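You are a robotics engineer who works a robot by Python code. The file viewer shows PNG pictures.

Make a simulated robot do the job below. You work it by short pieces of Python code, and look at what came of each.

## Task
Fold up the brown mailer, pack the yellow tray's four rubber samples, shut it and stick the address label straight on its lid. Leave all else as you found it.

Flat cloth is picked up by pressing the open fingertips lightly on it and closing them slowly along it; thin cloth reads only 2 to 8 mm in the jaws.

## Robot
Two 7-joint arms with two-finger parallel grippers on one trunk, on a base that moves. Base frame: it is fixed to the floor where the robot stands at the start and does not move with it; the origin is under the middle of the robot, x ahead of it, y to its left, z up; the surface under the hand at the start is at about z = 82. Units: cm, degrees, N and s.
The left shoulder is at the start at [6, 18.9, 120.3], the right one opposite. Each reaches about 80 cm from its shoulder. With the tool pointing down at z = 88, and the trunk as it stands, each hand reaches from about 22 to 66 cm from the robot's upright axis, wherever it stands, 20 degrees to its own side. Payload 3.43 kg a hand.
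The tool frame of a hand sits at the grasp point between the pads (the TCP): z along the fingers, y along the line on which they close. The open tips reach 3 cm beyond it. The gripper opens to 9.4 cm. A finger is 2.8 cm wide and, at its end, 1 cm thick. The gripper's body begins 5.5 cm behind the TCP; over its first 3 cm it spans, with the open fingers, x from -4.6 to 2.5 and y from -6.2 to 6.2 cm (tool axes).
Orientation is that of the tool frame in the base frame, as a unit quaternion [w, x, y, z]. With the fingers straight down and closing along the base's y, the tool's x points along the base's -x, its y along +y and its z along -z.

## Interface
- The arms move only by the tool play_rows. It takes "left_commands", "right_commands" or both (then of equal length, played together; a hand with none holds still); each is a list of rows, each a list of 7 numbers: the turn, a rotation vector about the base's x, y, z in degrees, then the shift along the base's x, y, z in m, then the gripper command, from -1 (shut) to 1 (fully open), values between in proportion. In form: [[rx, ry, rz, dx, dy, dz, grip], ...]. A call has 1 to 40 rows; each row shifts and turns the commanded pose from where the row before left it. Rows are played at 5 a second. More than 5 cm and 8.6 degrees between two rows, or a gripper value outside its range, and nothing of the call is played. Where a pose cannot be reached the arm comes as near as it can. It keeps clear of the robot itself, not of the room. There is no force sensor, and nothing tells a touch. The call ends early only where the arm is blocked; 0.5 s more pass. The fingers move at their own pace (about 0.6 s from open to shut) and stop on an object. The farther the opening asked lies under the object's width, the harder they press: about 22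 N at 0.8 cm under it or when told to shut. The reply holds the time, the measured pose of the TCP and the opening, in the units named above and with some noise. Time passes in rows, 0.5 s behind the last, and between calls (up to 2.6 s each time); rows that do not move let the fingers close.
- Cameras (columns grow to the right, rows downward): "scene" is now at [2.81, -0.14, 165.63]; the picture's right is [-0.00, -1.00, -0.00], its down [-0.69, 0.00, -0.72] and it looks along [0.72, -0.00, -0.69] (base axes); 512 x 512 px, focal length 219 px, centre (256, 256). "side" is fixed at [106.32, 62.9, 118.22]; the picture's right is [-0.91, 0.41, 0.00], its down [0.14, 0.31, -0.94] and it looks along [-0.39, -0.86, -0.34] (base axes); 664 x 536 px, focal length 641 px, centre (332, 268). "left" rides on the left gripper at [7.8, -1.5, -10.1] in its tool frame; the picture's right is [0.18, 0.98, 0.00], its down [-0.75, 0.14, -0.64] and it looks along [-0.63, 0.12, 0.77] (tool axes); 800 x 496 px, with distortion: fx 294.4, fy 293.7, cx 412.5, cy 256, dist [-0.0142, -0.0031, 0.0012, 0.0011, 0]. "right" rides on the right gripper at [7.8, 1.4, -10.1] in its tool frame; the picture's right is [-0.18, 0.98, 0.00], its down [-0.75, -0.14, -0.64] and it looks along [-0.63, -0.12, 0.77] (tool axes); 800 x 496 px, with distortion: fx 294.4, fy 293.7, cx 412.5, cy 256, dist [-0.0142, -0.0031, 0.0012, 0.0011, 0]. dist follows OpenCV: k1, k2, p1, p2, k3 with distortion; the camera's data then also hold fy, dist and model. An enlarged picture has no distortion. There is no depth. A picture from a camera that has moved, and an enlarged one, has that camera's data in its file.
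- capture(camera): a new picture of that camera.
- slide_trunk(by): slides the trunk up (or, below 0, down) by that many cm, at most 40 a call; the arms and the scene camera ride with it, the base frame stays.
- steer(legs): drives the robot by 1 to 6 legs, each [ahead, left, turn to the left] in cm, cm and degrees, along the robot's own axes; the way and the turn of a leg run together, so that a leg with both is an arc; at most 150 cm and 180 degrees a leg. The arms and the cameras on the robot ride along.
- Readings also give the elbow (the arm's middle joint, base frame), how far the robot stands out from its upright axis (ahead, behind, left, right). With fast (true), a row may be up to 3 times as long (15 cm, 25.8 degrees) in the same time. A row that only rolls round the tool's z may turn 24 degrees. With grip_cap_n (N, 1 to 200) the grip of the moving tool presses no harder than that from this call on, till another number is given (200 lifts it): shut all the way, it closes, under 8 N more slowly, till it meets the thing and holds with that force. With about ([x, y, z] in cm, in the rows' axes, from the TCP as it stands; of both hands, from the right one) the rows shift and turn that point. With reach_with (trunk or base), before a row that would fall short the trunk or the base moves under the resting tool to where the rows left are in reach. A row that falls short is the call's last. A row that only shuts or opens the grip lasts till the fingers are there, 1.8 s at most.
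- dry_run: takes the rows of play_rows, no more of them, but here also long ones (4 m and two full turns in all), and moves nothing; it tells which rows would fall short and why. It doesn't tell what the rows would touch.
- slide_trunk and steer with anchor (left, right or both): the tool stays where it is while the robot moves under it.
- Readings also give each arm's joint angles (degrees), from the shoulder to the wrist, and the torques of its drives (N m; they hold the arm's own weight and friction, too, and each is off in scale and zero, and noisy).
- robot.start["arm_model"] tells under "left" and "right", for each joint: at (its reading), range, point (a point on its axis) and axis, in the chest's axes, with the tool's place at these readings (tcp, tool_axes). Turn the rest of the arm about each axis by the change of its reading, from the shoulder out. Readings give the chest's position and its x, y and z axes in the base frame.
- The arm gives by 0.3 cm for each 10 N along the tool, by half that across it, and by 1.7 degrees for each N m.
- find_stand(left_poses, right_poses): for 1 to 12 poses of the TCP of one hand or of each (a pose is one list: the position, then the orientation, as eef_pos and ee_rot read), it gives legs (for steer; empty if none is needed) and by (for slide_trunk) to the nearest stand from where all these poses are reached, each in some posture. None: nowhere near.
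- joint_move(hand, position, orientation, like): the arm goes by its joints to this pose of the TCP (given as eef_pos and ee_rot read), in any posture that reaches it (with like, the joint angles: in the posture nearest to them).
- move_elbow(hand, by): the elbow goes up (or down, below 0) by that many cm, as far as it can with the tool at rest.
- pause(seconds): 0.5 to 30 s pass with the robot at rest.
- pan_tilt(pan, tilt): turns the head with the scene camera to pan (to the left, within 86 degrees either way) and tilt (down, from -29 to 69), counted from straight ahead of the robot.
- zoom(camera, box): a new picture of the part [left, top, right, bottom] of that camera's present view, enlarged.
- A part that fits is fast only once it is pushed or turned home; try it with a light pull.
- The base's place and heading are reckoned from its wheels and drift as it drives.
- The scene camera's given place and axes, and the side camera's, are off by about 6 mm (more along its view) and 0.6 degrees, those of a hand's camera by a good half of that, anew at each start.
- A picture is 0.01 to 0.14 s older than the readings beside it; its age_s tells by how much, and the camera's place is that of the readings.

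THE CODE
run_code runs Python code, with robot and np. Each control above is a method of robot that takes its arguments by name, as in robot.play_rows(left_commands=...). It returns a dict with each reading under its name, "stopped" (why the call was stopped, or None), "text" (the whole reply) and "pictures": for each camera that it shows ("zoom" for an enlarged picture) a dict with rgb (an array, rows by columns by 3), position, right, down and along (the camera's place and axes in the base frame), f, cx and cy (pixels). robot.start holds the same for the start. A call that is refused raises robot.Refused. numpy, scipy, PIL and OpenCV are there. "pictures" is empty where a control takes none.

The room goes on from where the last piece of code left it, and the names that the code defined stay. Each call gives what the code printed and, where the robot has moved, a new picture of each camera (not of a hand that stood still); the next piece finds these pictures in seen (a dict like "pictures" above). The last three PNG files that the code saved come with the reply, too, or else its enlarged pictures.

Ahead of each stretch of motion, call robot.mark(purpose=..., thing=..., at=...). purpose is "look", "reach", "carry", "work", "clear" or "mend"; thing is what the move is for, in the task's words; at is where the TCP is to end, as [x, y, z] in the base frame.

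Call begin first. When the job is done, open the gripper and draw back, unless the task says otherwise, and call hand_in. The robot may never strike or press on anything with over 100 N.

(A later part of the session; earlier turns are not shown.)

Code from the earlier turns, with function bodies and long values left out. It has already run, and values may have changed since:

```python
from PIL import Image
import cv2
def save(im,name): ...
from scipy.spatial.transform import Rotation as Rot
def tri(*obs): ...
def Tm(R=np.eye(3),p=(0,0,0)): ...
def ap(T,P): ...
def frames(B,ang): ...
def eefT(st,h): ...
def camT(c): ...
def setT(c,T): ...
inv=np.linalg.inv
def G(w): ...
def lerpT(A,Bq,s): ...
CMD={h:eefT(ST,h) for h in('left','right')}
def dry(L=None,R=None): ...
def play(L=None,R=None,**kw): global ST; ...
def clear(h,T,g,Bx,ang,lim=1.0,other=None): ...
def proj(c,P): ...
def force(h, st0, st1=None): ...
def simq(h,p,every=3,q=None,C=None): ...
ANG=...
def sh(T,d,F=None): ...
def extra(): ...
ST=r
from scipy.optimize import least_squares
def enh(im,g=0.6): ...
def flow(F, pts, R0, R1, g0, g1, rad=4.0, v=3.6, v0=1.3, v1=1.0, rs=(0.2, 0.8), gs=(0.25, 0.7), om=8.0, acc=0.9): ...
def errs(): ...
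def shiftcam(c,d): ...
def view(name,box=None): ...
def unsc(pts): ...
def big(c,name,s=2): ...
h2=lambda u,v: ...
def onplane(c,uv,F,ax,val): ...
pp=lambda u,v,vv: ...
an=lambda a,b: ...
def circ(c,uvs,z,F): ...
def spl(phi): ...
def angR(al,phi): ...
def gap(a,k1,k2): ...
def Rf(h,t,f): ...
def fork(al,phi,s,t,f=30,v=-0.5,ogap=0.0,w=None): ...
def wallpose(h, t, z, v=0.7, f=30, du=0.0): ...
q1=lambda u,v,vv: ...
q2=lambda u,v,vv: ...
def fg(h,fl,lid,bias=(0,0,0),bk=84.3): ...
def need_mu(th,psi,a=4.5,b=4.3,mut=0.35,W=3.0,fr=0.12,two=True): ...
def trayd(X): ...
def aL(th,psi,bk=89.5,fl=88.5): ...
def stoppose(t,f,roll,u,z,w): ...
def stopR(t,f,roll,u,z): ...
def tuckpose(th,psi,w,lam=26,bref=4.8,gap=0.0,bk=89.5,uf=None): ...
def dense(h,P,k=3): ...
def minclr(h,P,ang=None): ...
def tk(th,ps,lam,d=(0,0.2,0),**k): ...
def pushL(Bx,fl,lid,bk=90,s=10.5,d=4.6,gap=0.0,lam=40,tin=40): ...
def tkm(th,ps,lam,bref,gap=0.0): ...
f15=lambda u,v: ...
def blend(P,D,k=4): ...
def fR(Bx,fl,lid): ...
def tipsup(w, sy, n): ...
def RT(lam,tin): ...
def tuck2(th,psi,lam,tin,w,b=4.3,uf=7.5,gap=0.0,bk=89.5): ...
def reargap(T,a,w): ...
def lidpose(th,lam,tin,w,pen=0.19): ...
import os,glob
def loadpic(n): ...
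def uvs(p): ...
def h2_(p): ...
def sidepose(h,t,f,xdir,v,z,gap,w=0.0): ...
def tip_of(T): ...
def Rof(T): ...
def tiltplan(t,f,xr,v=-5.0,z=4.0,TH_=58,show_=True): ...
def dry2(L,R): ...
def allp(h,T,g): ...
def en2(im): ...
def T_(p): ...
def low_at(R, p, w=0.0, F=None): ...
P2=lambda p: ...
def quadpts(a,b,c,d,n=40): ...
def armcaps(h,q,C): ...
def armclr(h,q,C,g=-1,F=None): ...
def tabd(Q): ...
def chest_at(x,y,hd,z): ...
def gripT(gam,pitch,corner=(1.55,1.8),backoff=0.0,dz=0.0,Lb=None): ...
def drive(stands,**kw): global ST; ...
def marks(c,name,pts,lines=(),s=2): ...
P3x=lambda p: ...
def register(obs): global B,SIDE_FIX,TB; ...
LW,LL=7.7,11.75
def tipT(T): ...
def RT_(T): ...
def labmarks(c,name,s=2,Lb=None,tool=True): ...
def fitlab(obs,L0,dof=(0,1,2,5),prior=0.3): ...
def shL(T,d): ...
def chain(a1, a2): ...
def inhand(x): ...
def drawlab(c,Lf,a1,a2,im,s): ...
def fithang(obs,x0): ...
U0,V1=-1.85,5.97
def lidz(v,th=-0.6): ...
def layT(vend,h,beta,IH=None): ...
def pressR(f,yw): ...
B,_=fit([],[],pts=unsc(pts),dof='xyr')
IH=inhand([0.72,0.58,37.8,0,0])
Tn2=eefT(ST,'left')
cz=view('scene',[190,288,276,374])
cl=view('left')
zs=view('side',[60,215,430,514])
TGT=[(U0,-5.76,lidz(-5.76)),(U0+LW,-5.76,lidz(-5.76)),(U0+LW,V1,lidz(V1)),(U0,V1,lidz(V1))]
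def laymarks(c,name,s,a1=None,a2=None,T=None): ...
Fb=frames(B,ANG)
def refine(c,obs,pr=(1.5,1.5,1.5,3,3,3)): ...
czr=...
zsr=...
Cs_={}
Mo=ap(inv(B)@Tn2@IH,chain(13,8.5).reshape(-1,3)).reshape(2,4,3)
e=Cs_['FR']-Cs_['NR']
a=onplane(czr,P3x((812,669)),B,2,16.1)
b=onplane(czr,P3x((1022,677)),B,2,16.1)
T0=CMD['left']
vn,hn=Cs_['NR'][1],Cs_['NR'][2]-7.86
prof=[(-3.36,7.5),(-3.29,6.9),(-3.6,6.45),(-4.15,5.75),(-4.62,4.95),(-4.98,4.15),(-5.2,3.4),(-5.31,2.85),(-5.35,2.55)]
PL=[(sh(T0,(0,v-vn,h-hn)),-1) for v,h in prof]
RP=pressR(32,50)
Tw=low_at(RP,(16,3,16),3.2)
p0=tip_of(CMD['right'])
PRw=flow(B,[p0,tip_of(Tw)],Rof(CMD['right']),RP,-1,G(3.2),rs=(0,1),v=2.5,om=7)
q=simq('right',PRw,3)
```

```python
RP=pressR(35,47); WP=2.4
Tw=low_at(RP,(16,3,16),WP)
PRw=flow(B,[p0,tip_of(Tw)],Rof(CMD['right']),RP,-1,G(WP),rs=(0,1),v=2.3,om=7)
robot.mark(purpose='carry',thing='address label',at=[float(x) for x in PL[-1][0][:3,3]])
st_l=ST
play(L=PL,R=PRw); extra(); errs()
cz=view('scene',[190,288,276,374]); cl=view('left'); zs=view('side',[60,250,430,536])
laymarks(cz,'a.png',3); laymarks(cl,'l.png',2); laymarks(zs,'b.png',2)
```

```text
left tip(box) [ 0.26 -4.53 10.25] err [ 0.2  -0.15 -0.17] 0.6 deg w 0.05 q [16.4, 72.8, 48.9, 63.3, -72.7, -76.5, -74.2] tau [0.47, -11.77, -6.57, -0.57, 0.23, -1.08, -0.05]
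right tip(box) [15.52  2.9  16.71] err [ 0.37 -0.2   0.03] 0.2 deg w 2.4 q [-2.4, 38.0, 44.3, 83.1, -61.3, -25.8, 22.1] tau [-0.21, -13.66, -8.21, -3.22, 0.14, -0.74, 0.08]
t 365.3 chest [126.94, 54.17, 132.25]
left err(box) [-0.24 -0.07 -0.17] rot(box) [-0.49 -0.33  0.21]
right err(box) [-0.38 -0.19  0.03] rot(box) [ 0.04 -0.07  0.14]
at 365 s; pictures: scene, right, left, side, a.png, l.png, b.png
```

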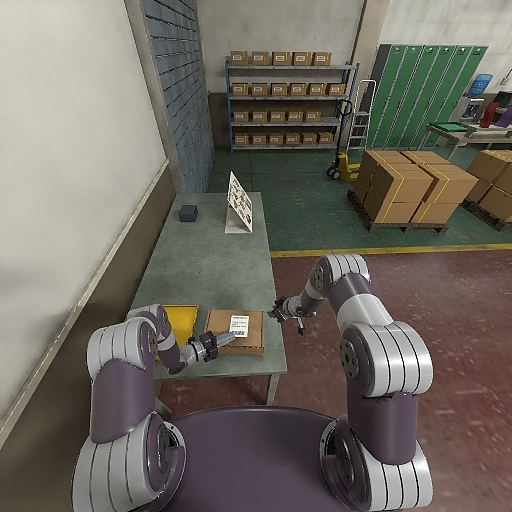

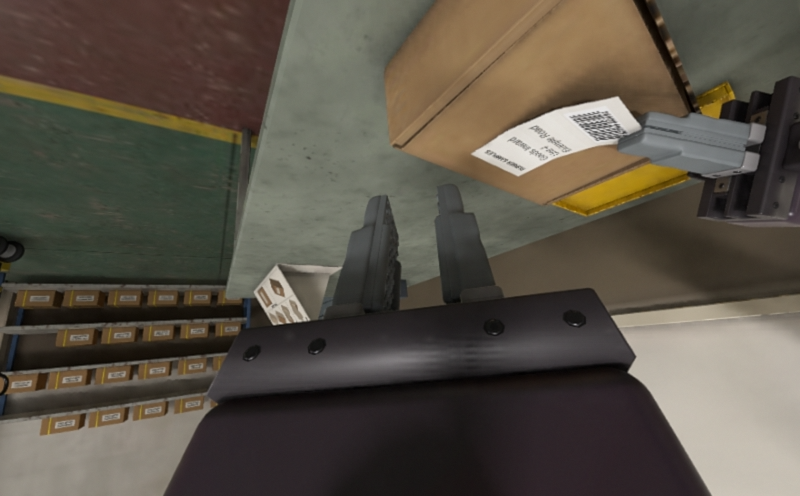

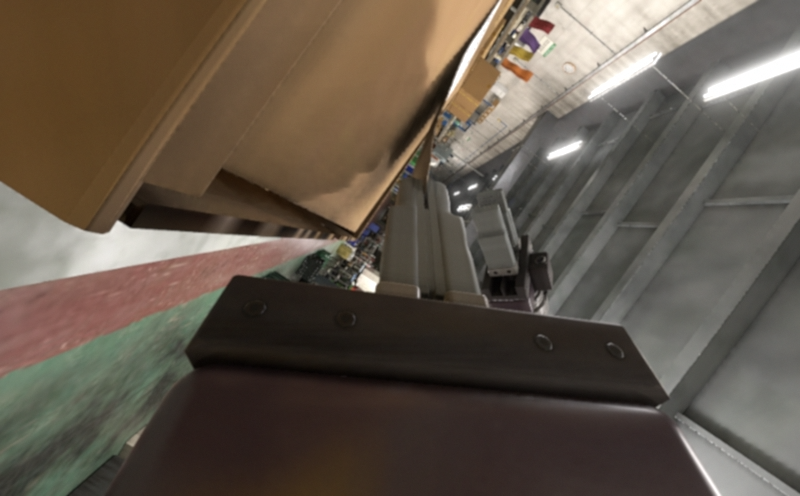

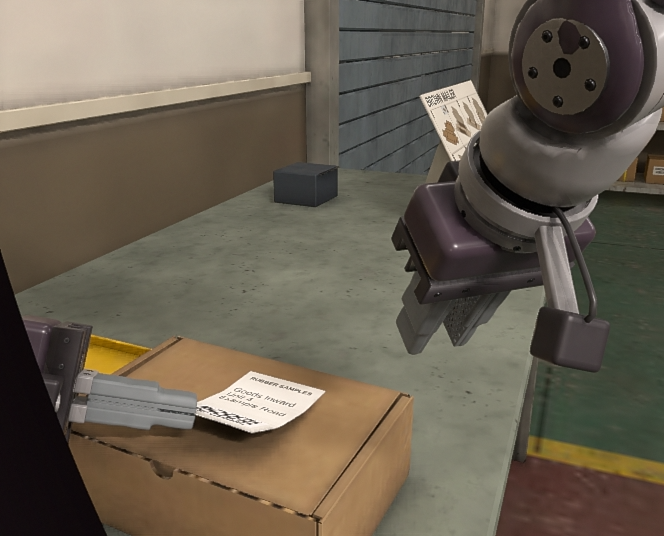

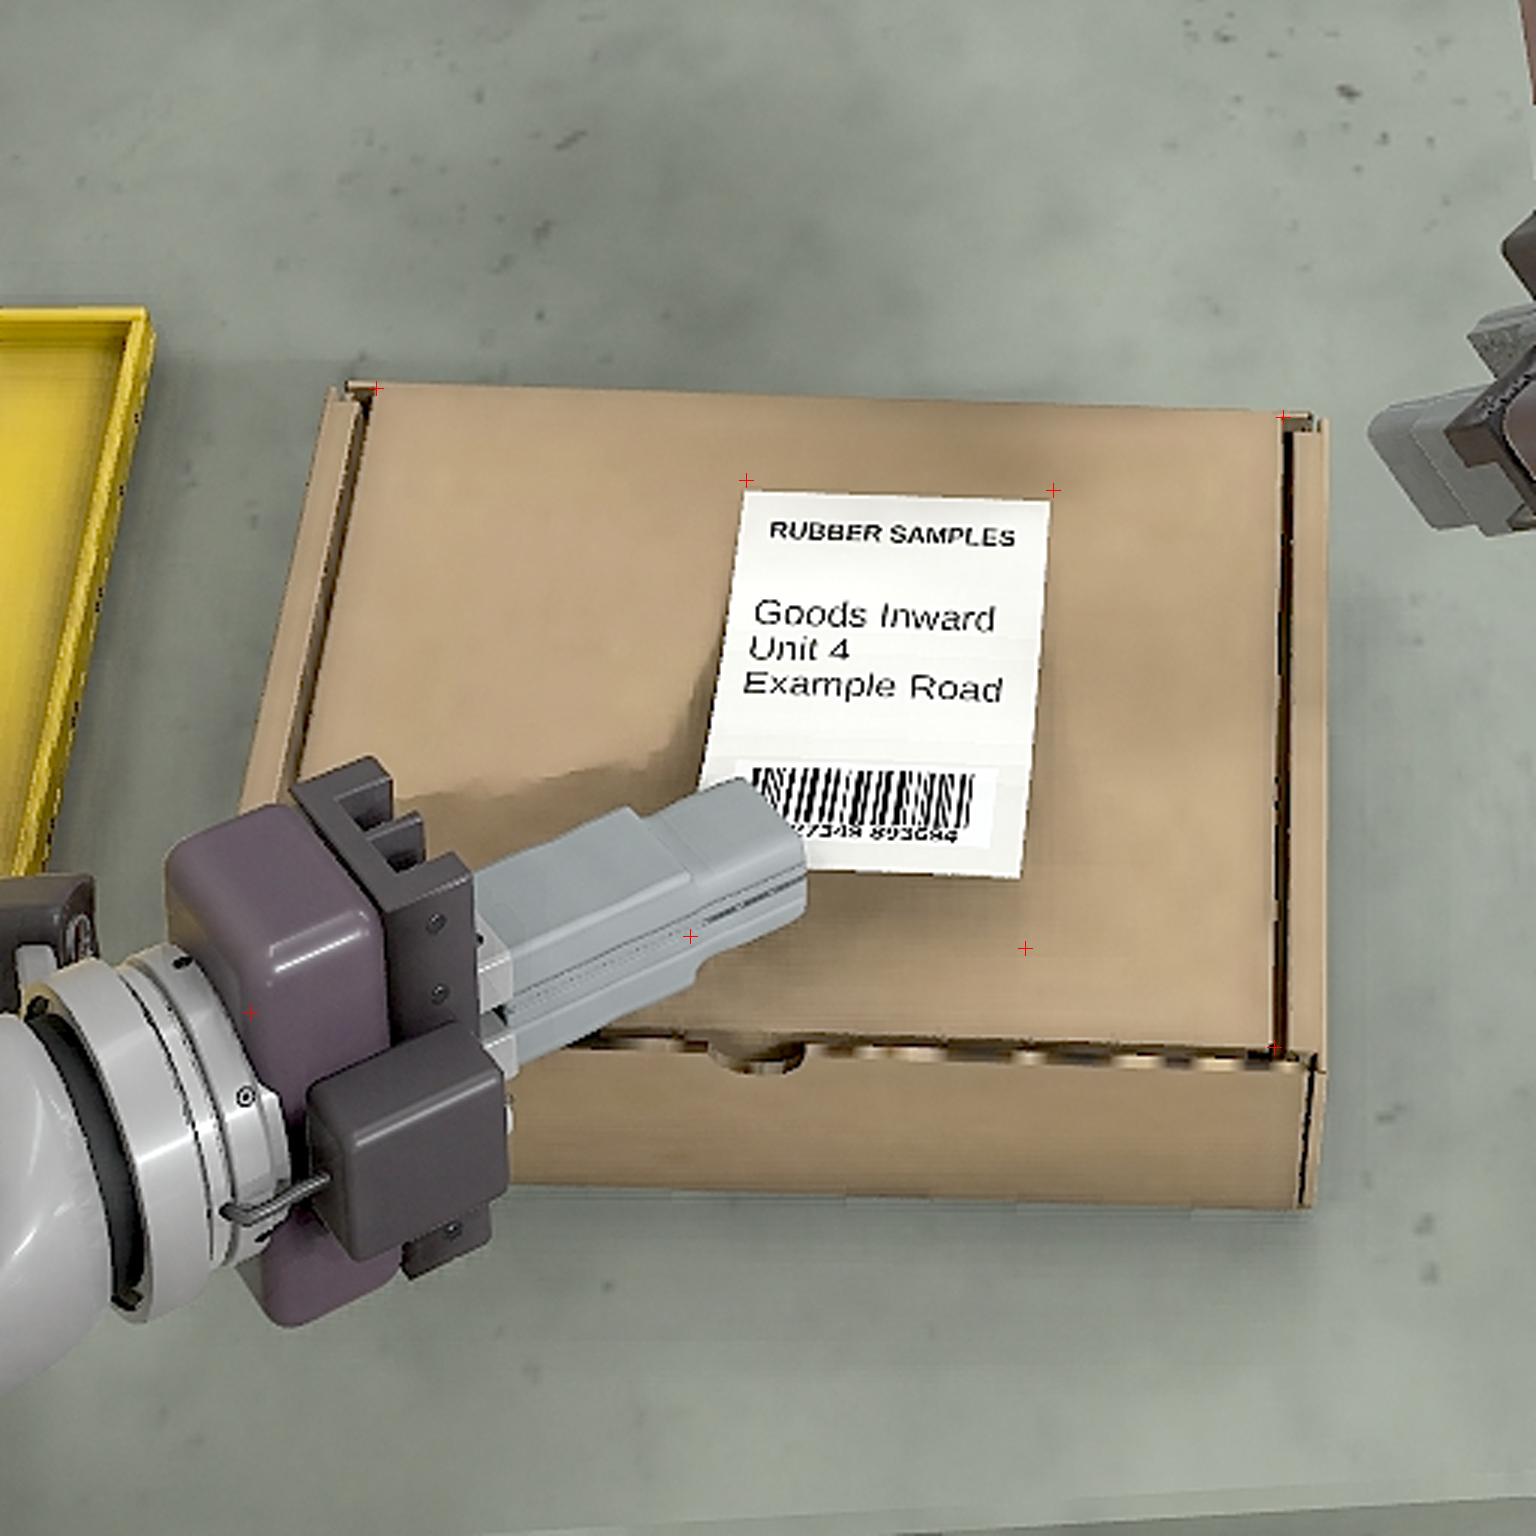

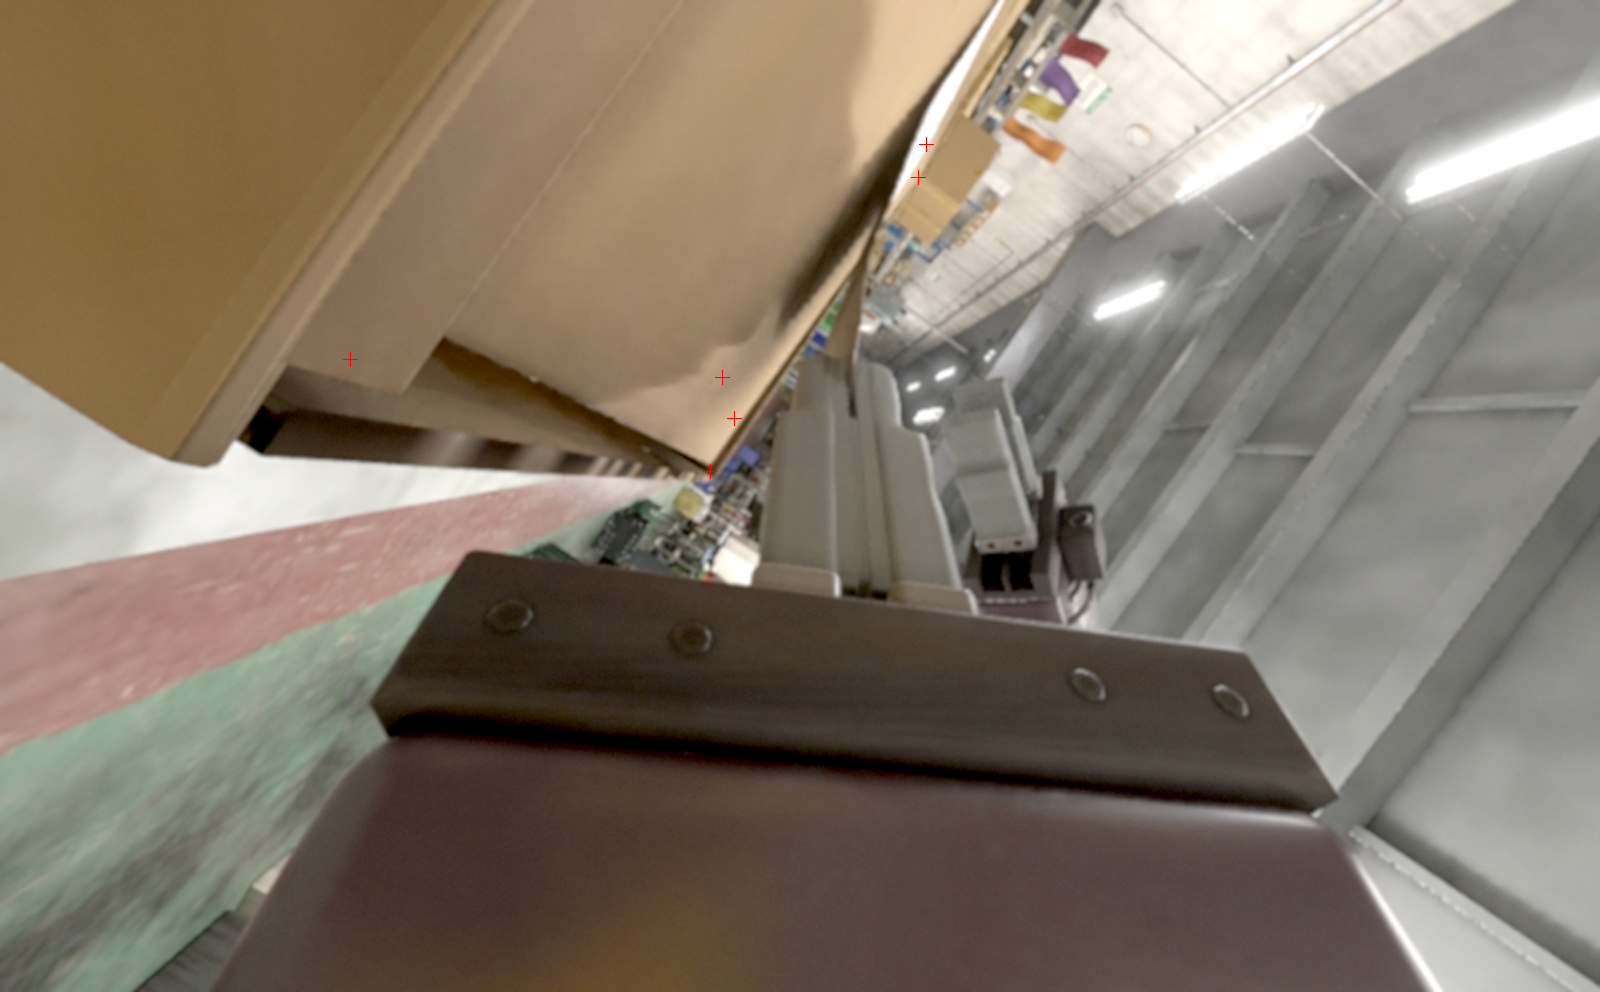

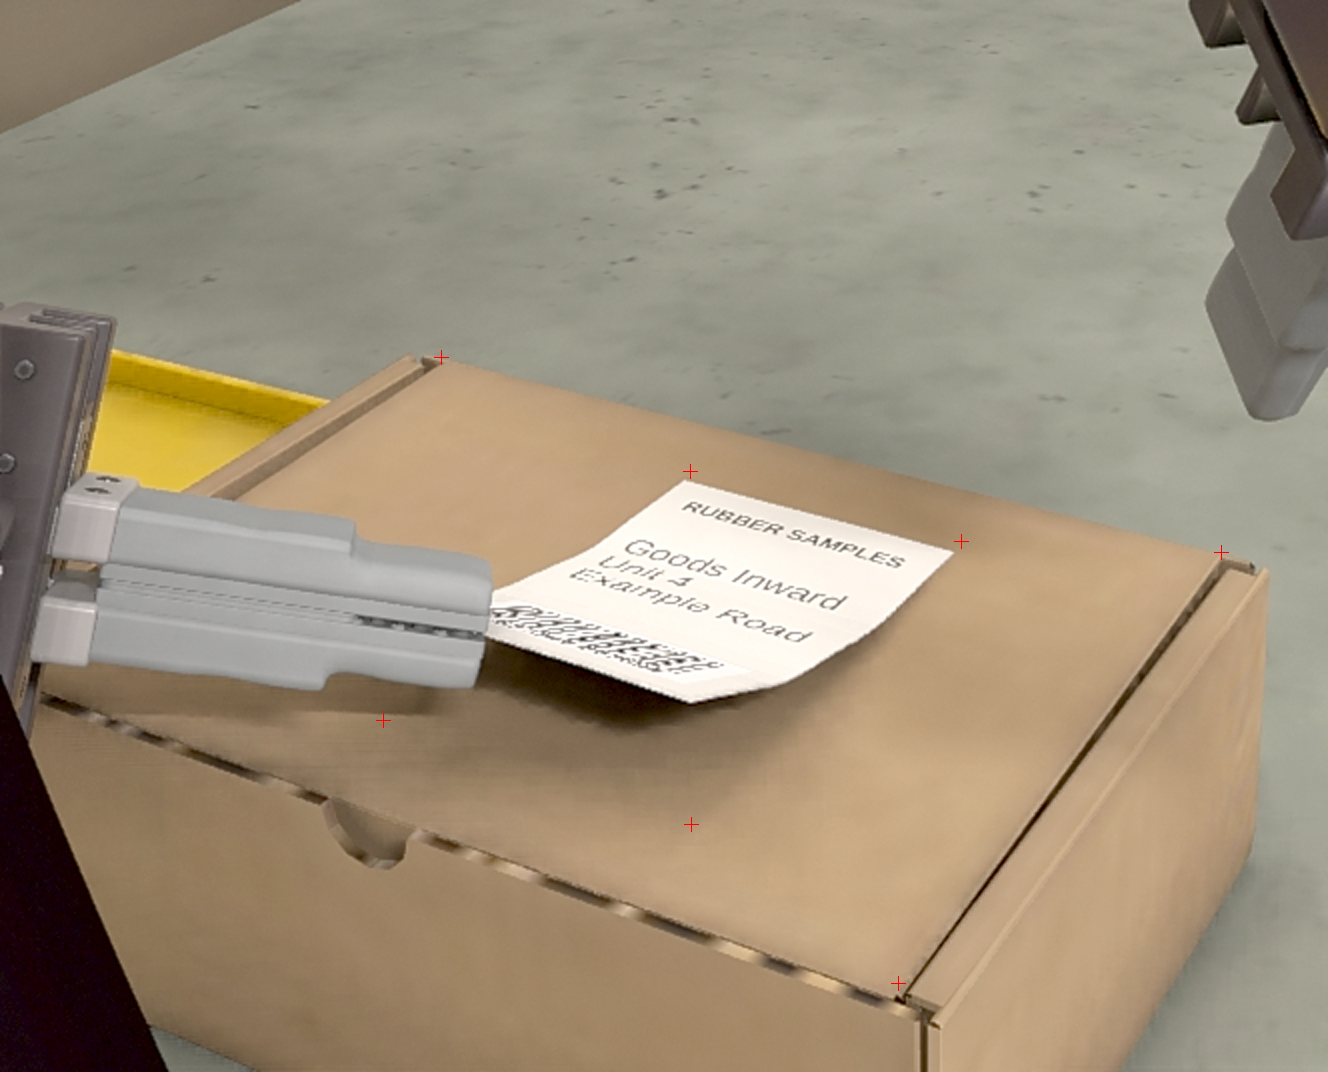

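```python
def pressT(u,v,z):
    # the two touching fingertip edges centred over (u,v), at height z
    R=RP; n=np.array([0,0,-1.]); sp=(tipsup(WP,1,R.T@n+[0,-0.02,0])+tipsup(WP,-1,R.T@n+[0,0.02,0]))/2
    return B@Tm(R,np.array([u+0.3,v+0.15,z])-R@sp)
Tp=pressT(2.0,3.9,8.5); p0=tip_of(CMD['right']); p1=tip_of(Tp)
PR=flow(B,[p0,p1+[0.8,0,3.5],p1],RP,RP,G(WP),G(WP),rad=3,v=3.0,v1=0.6)
PR2=[(pressT(2.0,3.9,z),G(WP)) for z in(8.15,7.85,7.65)]
print([clear('right',T,g,B,ANG,0.3,other=(CMD['left'],-1)) for T,g in PR[-3:]+PR2[-1:]]); dry(R=PR+PR2)
robot.mark(purpose='work',thing='address label (press it onto the lid)',at=[float(x) for x in PR2[-1][0][:3,3]])
play(R=PR); st_p=ST; errs()
play(R=PR2); extra(); errs(); print('F',force('right',st_p))
cr=view('right'); cl=view('left'); zs=view('side',[60,250,430,536]); big(cr,'r.png'); big(zs,'b.png',2)
```

```text
[['hands 5.0'], ['hands 4.3'], ['hands 3.6'], ['f+/lid -0.15', 'f-/lid -0.12', 'hands 3.0']]
right 12 rows: every row is in reach
left tip(box) [ 0.22 -4.54 10.24] err [ 0.23 -0.18 -0.18] 0.6 deg w 0.05 q [16.4, 72.8, 48.9, 63.3, -72.7, -76.5, -74.2] tau [0.35, -11.28, -6.13, -0.44, 0.26, -1.11, -0.08]
right tip(box) [1.15 4.55 9.42] err [ 0.4  -0.21  0.24] 0.2 deg w 2.4 q [-22.2, 58.7, 39.4, 61.2, -45.4, -17.4, 25.5] tau [0.07, -15.57, -8.89, -4.0, 0.05, -0.71, 0.1]
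t 367.8 chest [126.97, 54.11, 132.27]
left err(box) [-0.28 -0.08 -0.18] rot(box) [-0.48 -0.26  0.15]
right err(box) [-0.4  -0.2   0.24] rot(box) [ 0.16 -0.17  0.09]
left tip(box) [ 0.24 -4.51 10.26] err [ 0.2  -0.18 -0.16] 0.6 deg w 0.05 q [16.3, 72.8, 48.8, 63.2, -72.4, -76.5, -74.2] tau [-0.32, -10.24, -5.35, 0.04, -0.11, -1.12, -0.09]
right tip(box) [1.38 4.58 8.85] err [ 0.25 -0.04  0.52] 0.3 deg w 2.39 q [-22.1, 60.0, 39.4, 60.1, -45.1, -17.6, 24.9] tau [0.87, -12.41, -6.89, -3.35, 0.14, -0.19, 0.07]
t 368.6 chest [127.03, 53.96, 132.24]
left err(box) [-0.26 -0.06 -0.16] rot(box) [-0.4  -0.32  0.28]
right err(box) [-0.17 -0.18  0.52] rot(box) [ 0.27 -0.16  0.06]
F [-1.01  3.32 -8.37]
at 369 s; pictures: scene, right, side, r.png, b.png
```

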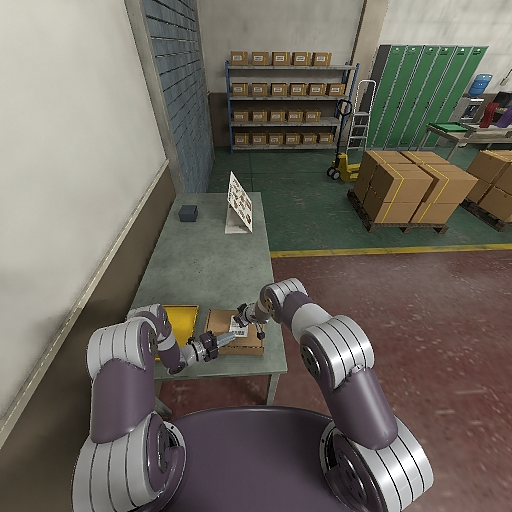

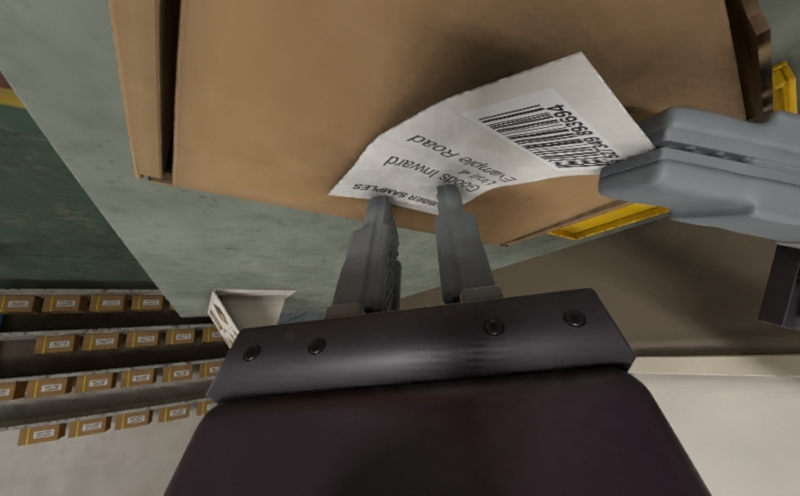

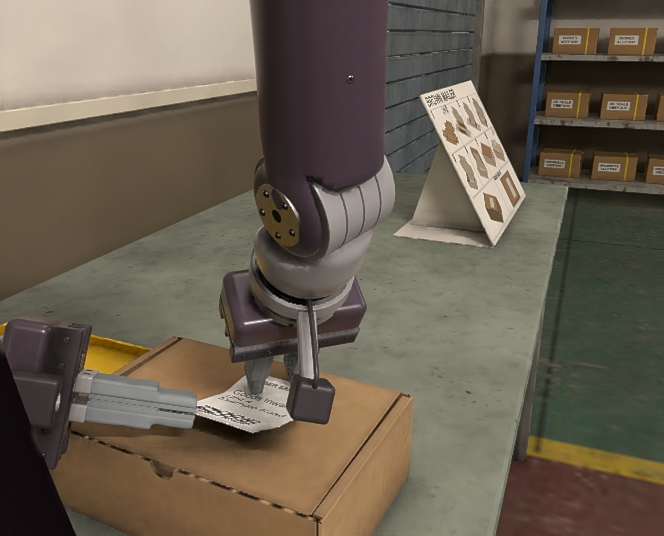

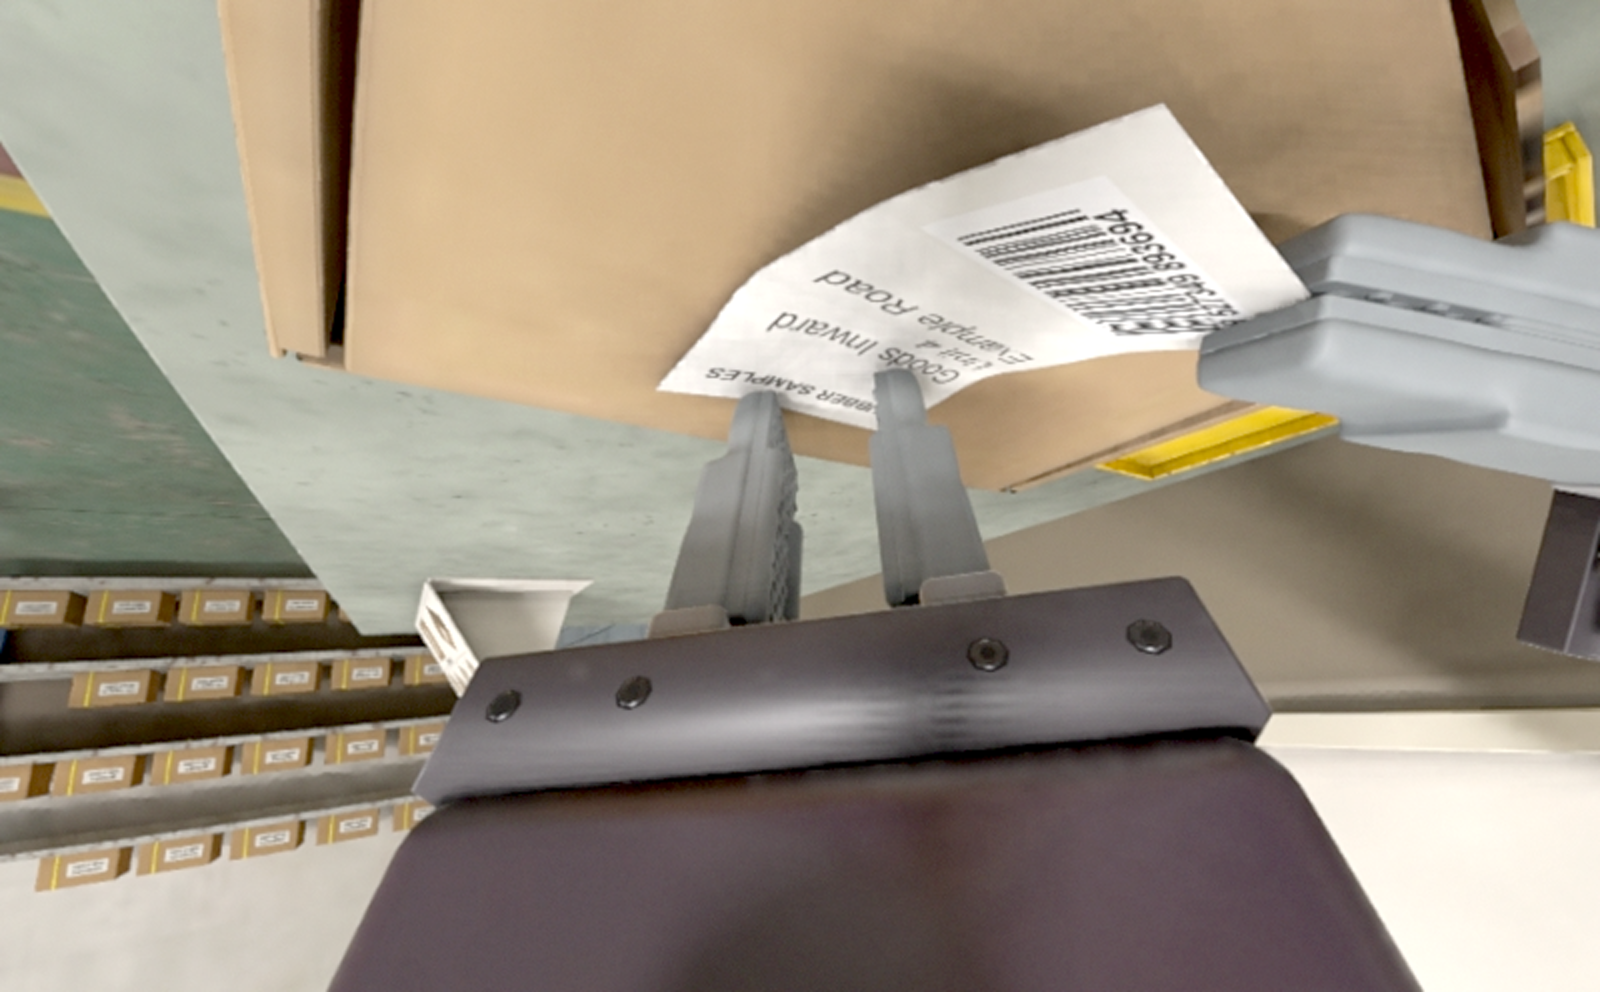

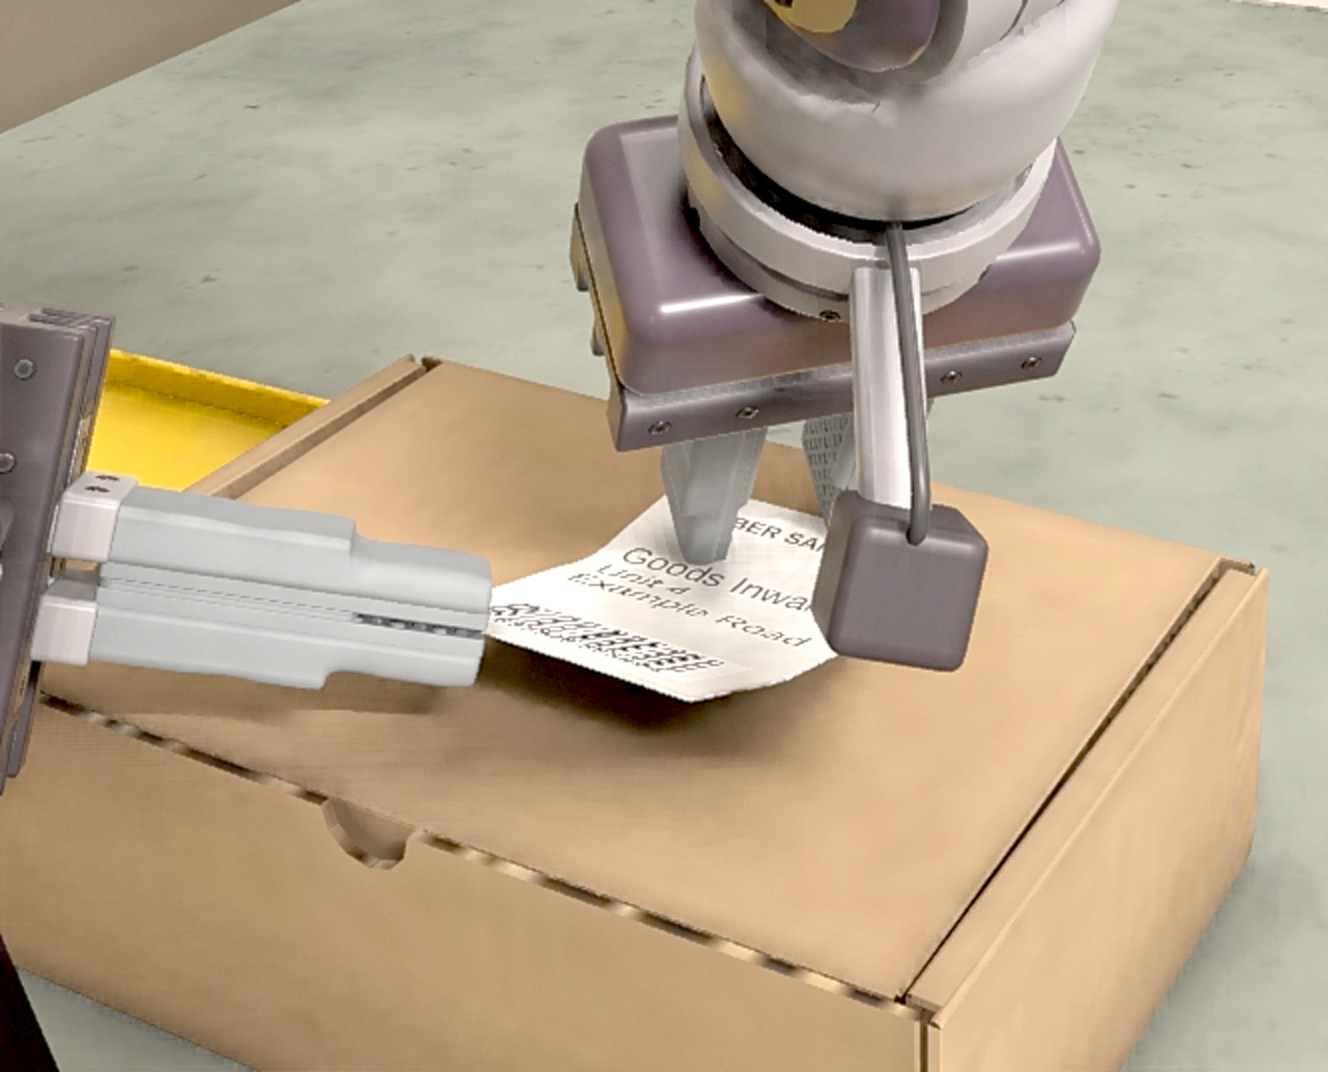

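```python
SB=[195,350,335,463]; LBX=[400,0,560,150]
zs_p=view('side',SB); zl_p=view('left',LBX)
PR=[(pressT(2.0,3.9,z),G(WP)) for z in(7.57,7.57,7.57,8.0,8.7,9.2)]
play(R=PR); extra()
zs_u=view('side',SB); zl_u=view('left',LBX)
save(np.hstack([enh(zs_p['rgb']),enh(zs_u['rgb'])]),'a.png'); save(np.hstack([enh(zl_p['rgb']),enh(zl_u['rgb'])]),'b.png')
lp=[p for p in sorted(glob.glob('pics/*_left.png'),key=lambda s:int(os.path.basename(s).split('_')[0]))][-4:]; print(lp)
cur=view('left')
ims=[np.array(Image.open(p).convert('RGB')) for p in lp[-3:]]+[cur['rgb']]
save(np.hstack([cv2.resize(enh(i)[0:160,410:520],None,fx=4,fy=4,interpolation=cv2.INTER_CUBIC) for i in ims]),'c.png')
```

```text
left tip(box) [ 0.22 -4.52 10.26] err [ 0.22 -0.19 -0.17] 0.6 deg w 0.05 q [16.4, 72.7, 48.9, 63.3, -72.5, -76.5, -74.3] tau [0.6, -11.17, -6.25, -1.01, 0.09, -1.15, -0.03]
right tip(box) [ 1.35  4.57 10.  ] err [ 0.28 -0.06  0.12] 0.2 deg w 2.37 q [-22.2, 57.5, 39.4, 62.4, -45.6, -17.4, 25.6] tau [-0.1, -15.16, -8.72, -3.61, -0.02, -0.64, 0.11]
t 370.1 chest [126.97, 54.03, 132.23]
['pics/892_left.png', 'pics/894_left.png', 'pics/899_left.png', 'pics/901_left.png']
at 370 s; pictures: scene, right, side, a.png, b.png, c.png
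```

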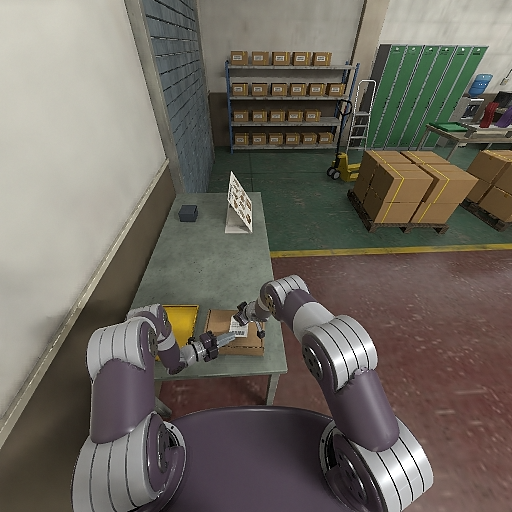

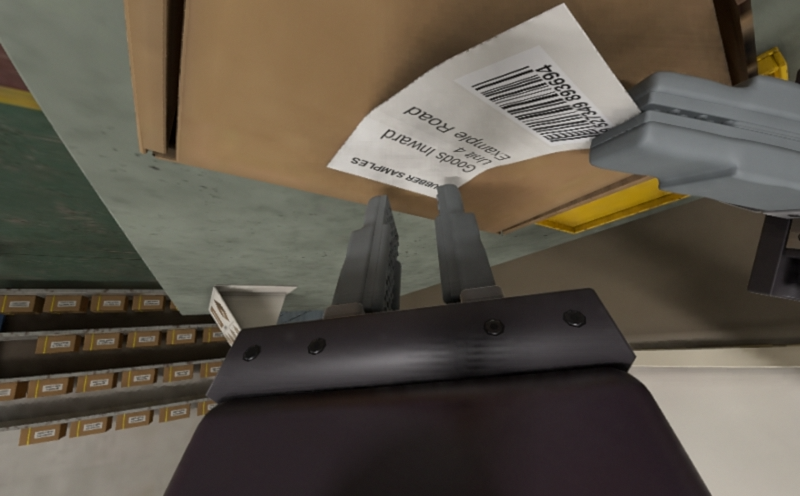

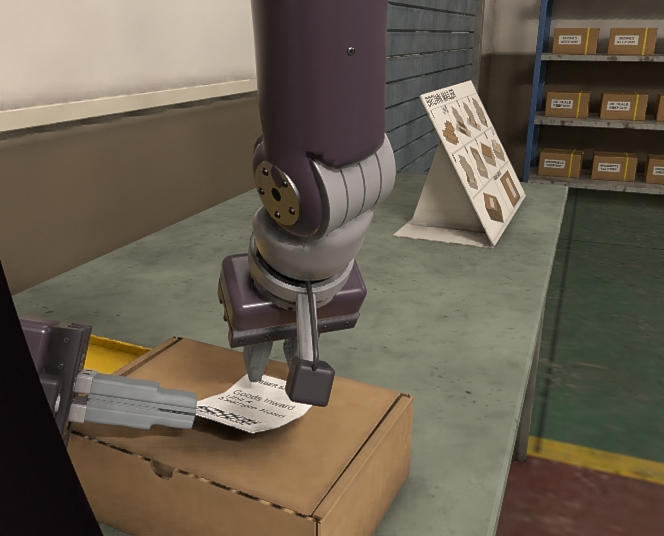

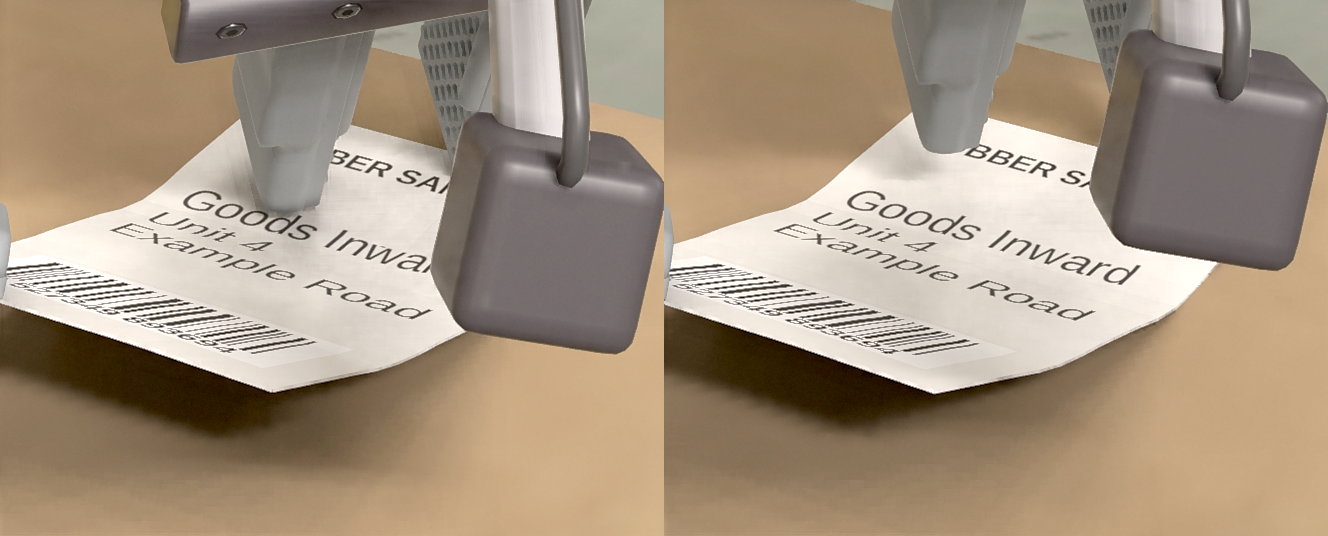

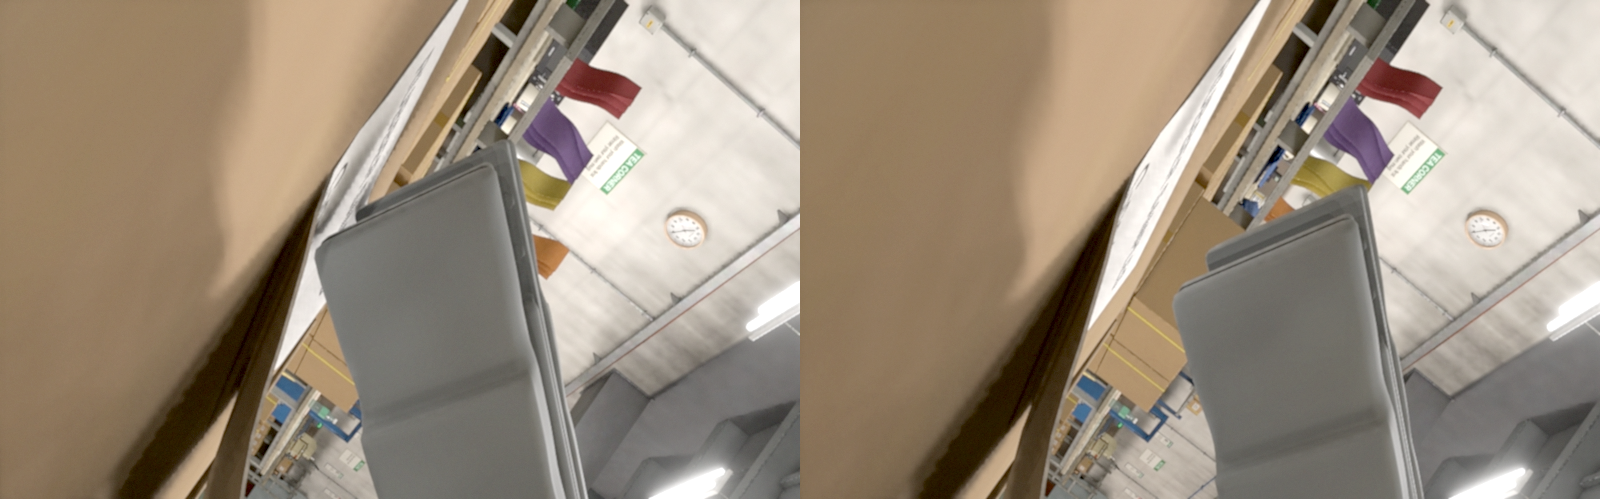

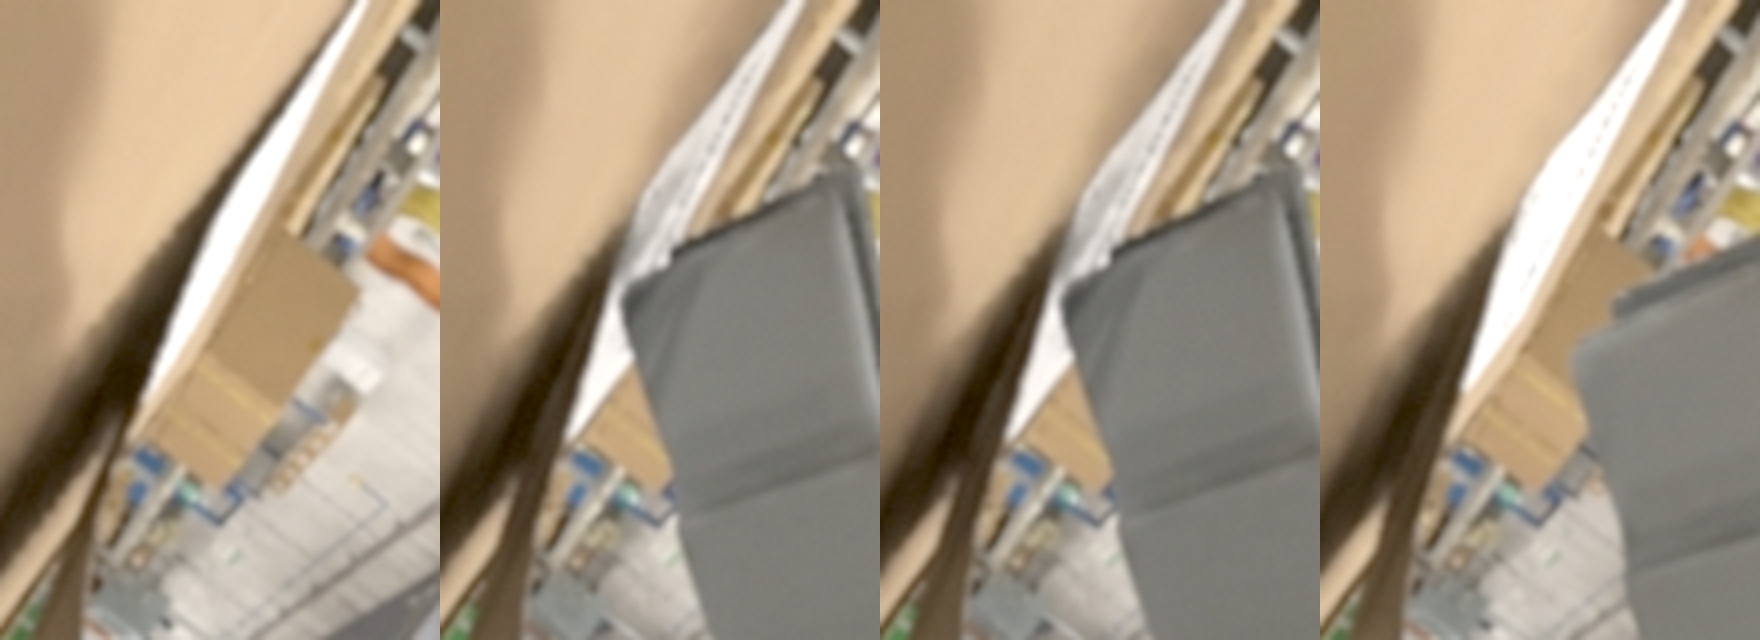

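```python
T0=CMD['left']; bk=lambda d,z=0:sh(T0@Tm(np.eye(3),(0,0,-d)),(0,0,z))
PL=[(bk(0,0.1),G(0.9)),(bk(0.1,0.15),G(0.9)),(bk(0.8,0.1),G(0.9)),(bk(1.8,-0.05),G(0.9)),(bk(3.0,-0.15),G(0.9)),(bk(4.5,-0.1),G(0.9))]
for T,g in PL: print(clear('left',sh(T,(0,0,-0.35)),g,B,ANG,0.9))
dry(L=PL)
robot.mark(purpose='clear',thing='address label',at=[float(x) for x in PL[-1][0][:3,3]])
play(L=PL); extra()
zs=view('side',[60,250,430,536]); big(zs,'b.png',2); cr=view('right'); big(cr,'r.png')
```

```text
['f-/lid 0.66', 'body/front 0.82', 'cam/front 0.87', 'cam/efL 0.81', 'cam/sideL 0.46', 'cam/spL 0.60']
['f-/lid 0.74', 'cam/sideL 0.55', 'cam/spL 0.67']
['f-/lid 0.87']
[]
[]
[]
left 6 rows: every row is in reach
left tip(box) [-3.24 -7.04 11.34] err [ 0.18 -0.1  -0.17] 0.5 deg w 0.86 q [25.2, 69.8, 50.7, 66.3, -80.8, -76.3, -76.7] tau [0.28, -10.88, -5.75, -0.63, 0.21, -1.2, -0.06]
right tip(box) [1.33 4.59 9.98] err [ 0.27 -0.09  0.1 ] 0.3 deg w 2.37 q [-22.1, 57.6, 39.2, 62.4, -45.8, -17.4, 25.8] tau [0.01, -15.26, -8.72, -3.84, 0.04, -0.71, 0.09]
t 371.9 chest [126.99, 54.01, 132.23]
at 372 s; pictures: scene, left, side, b.png, r.png
```

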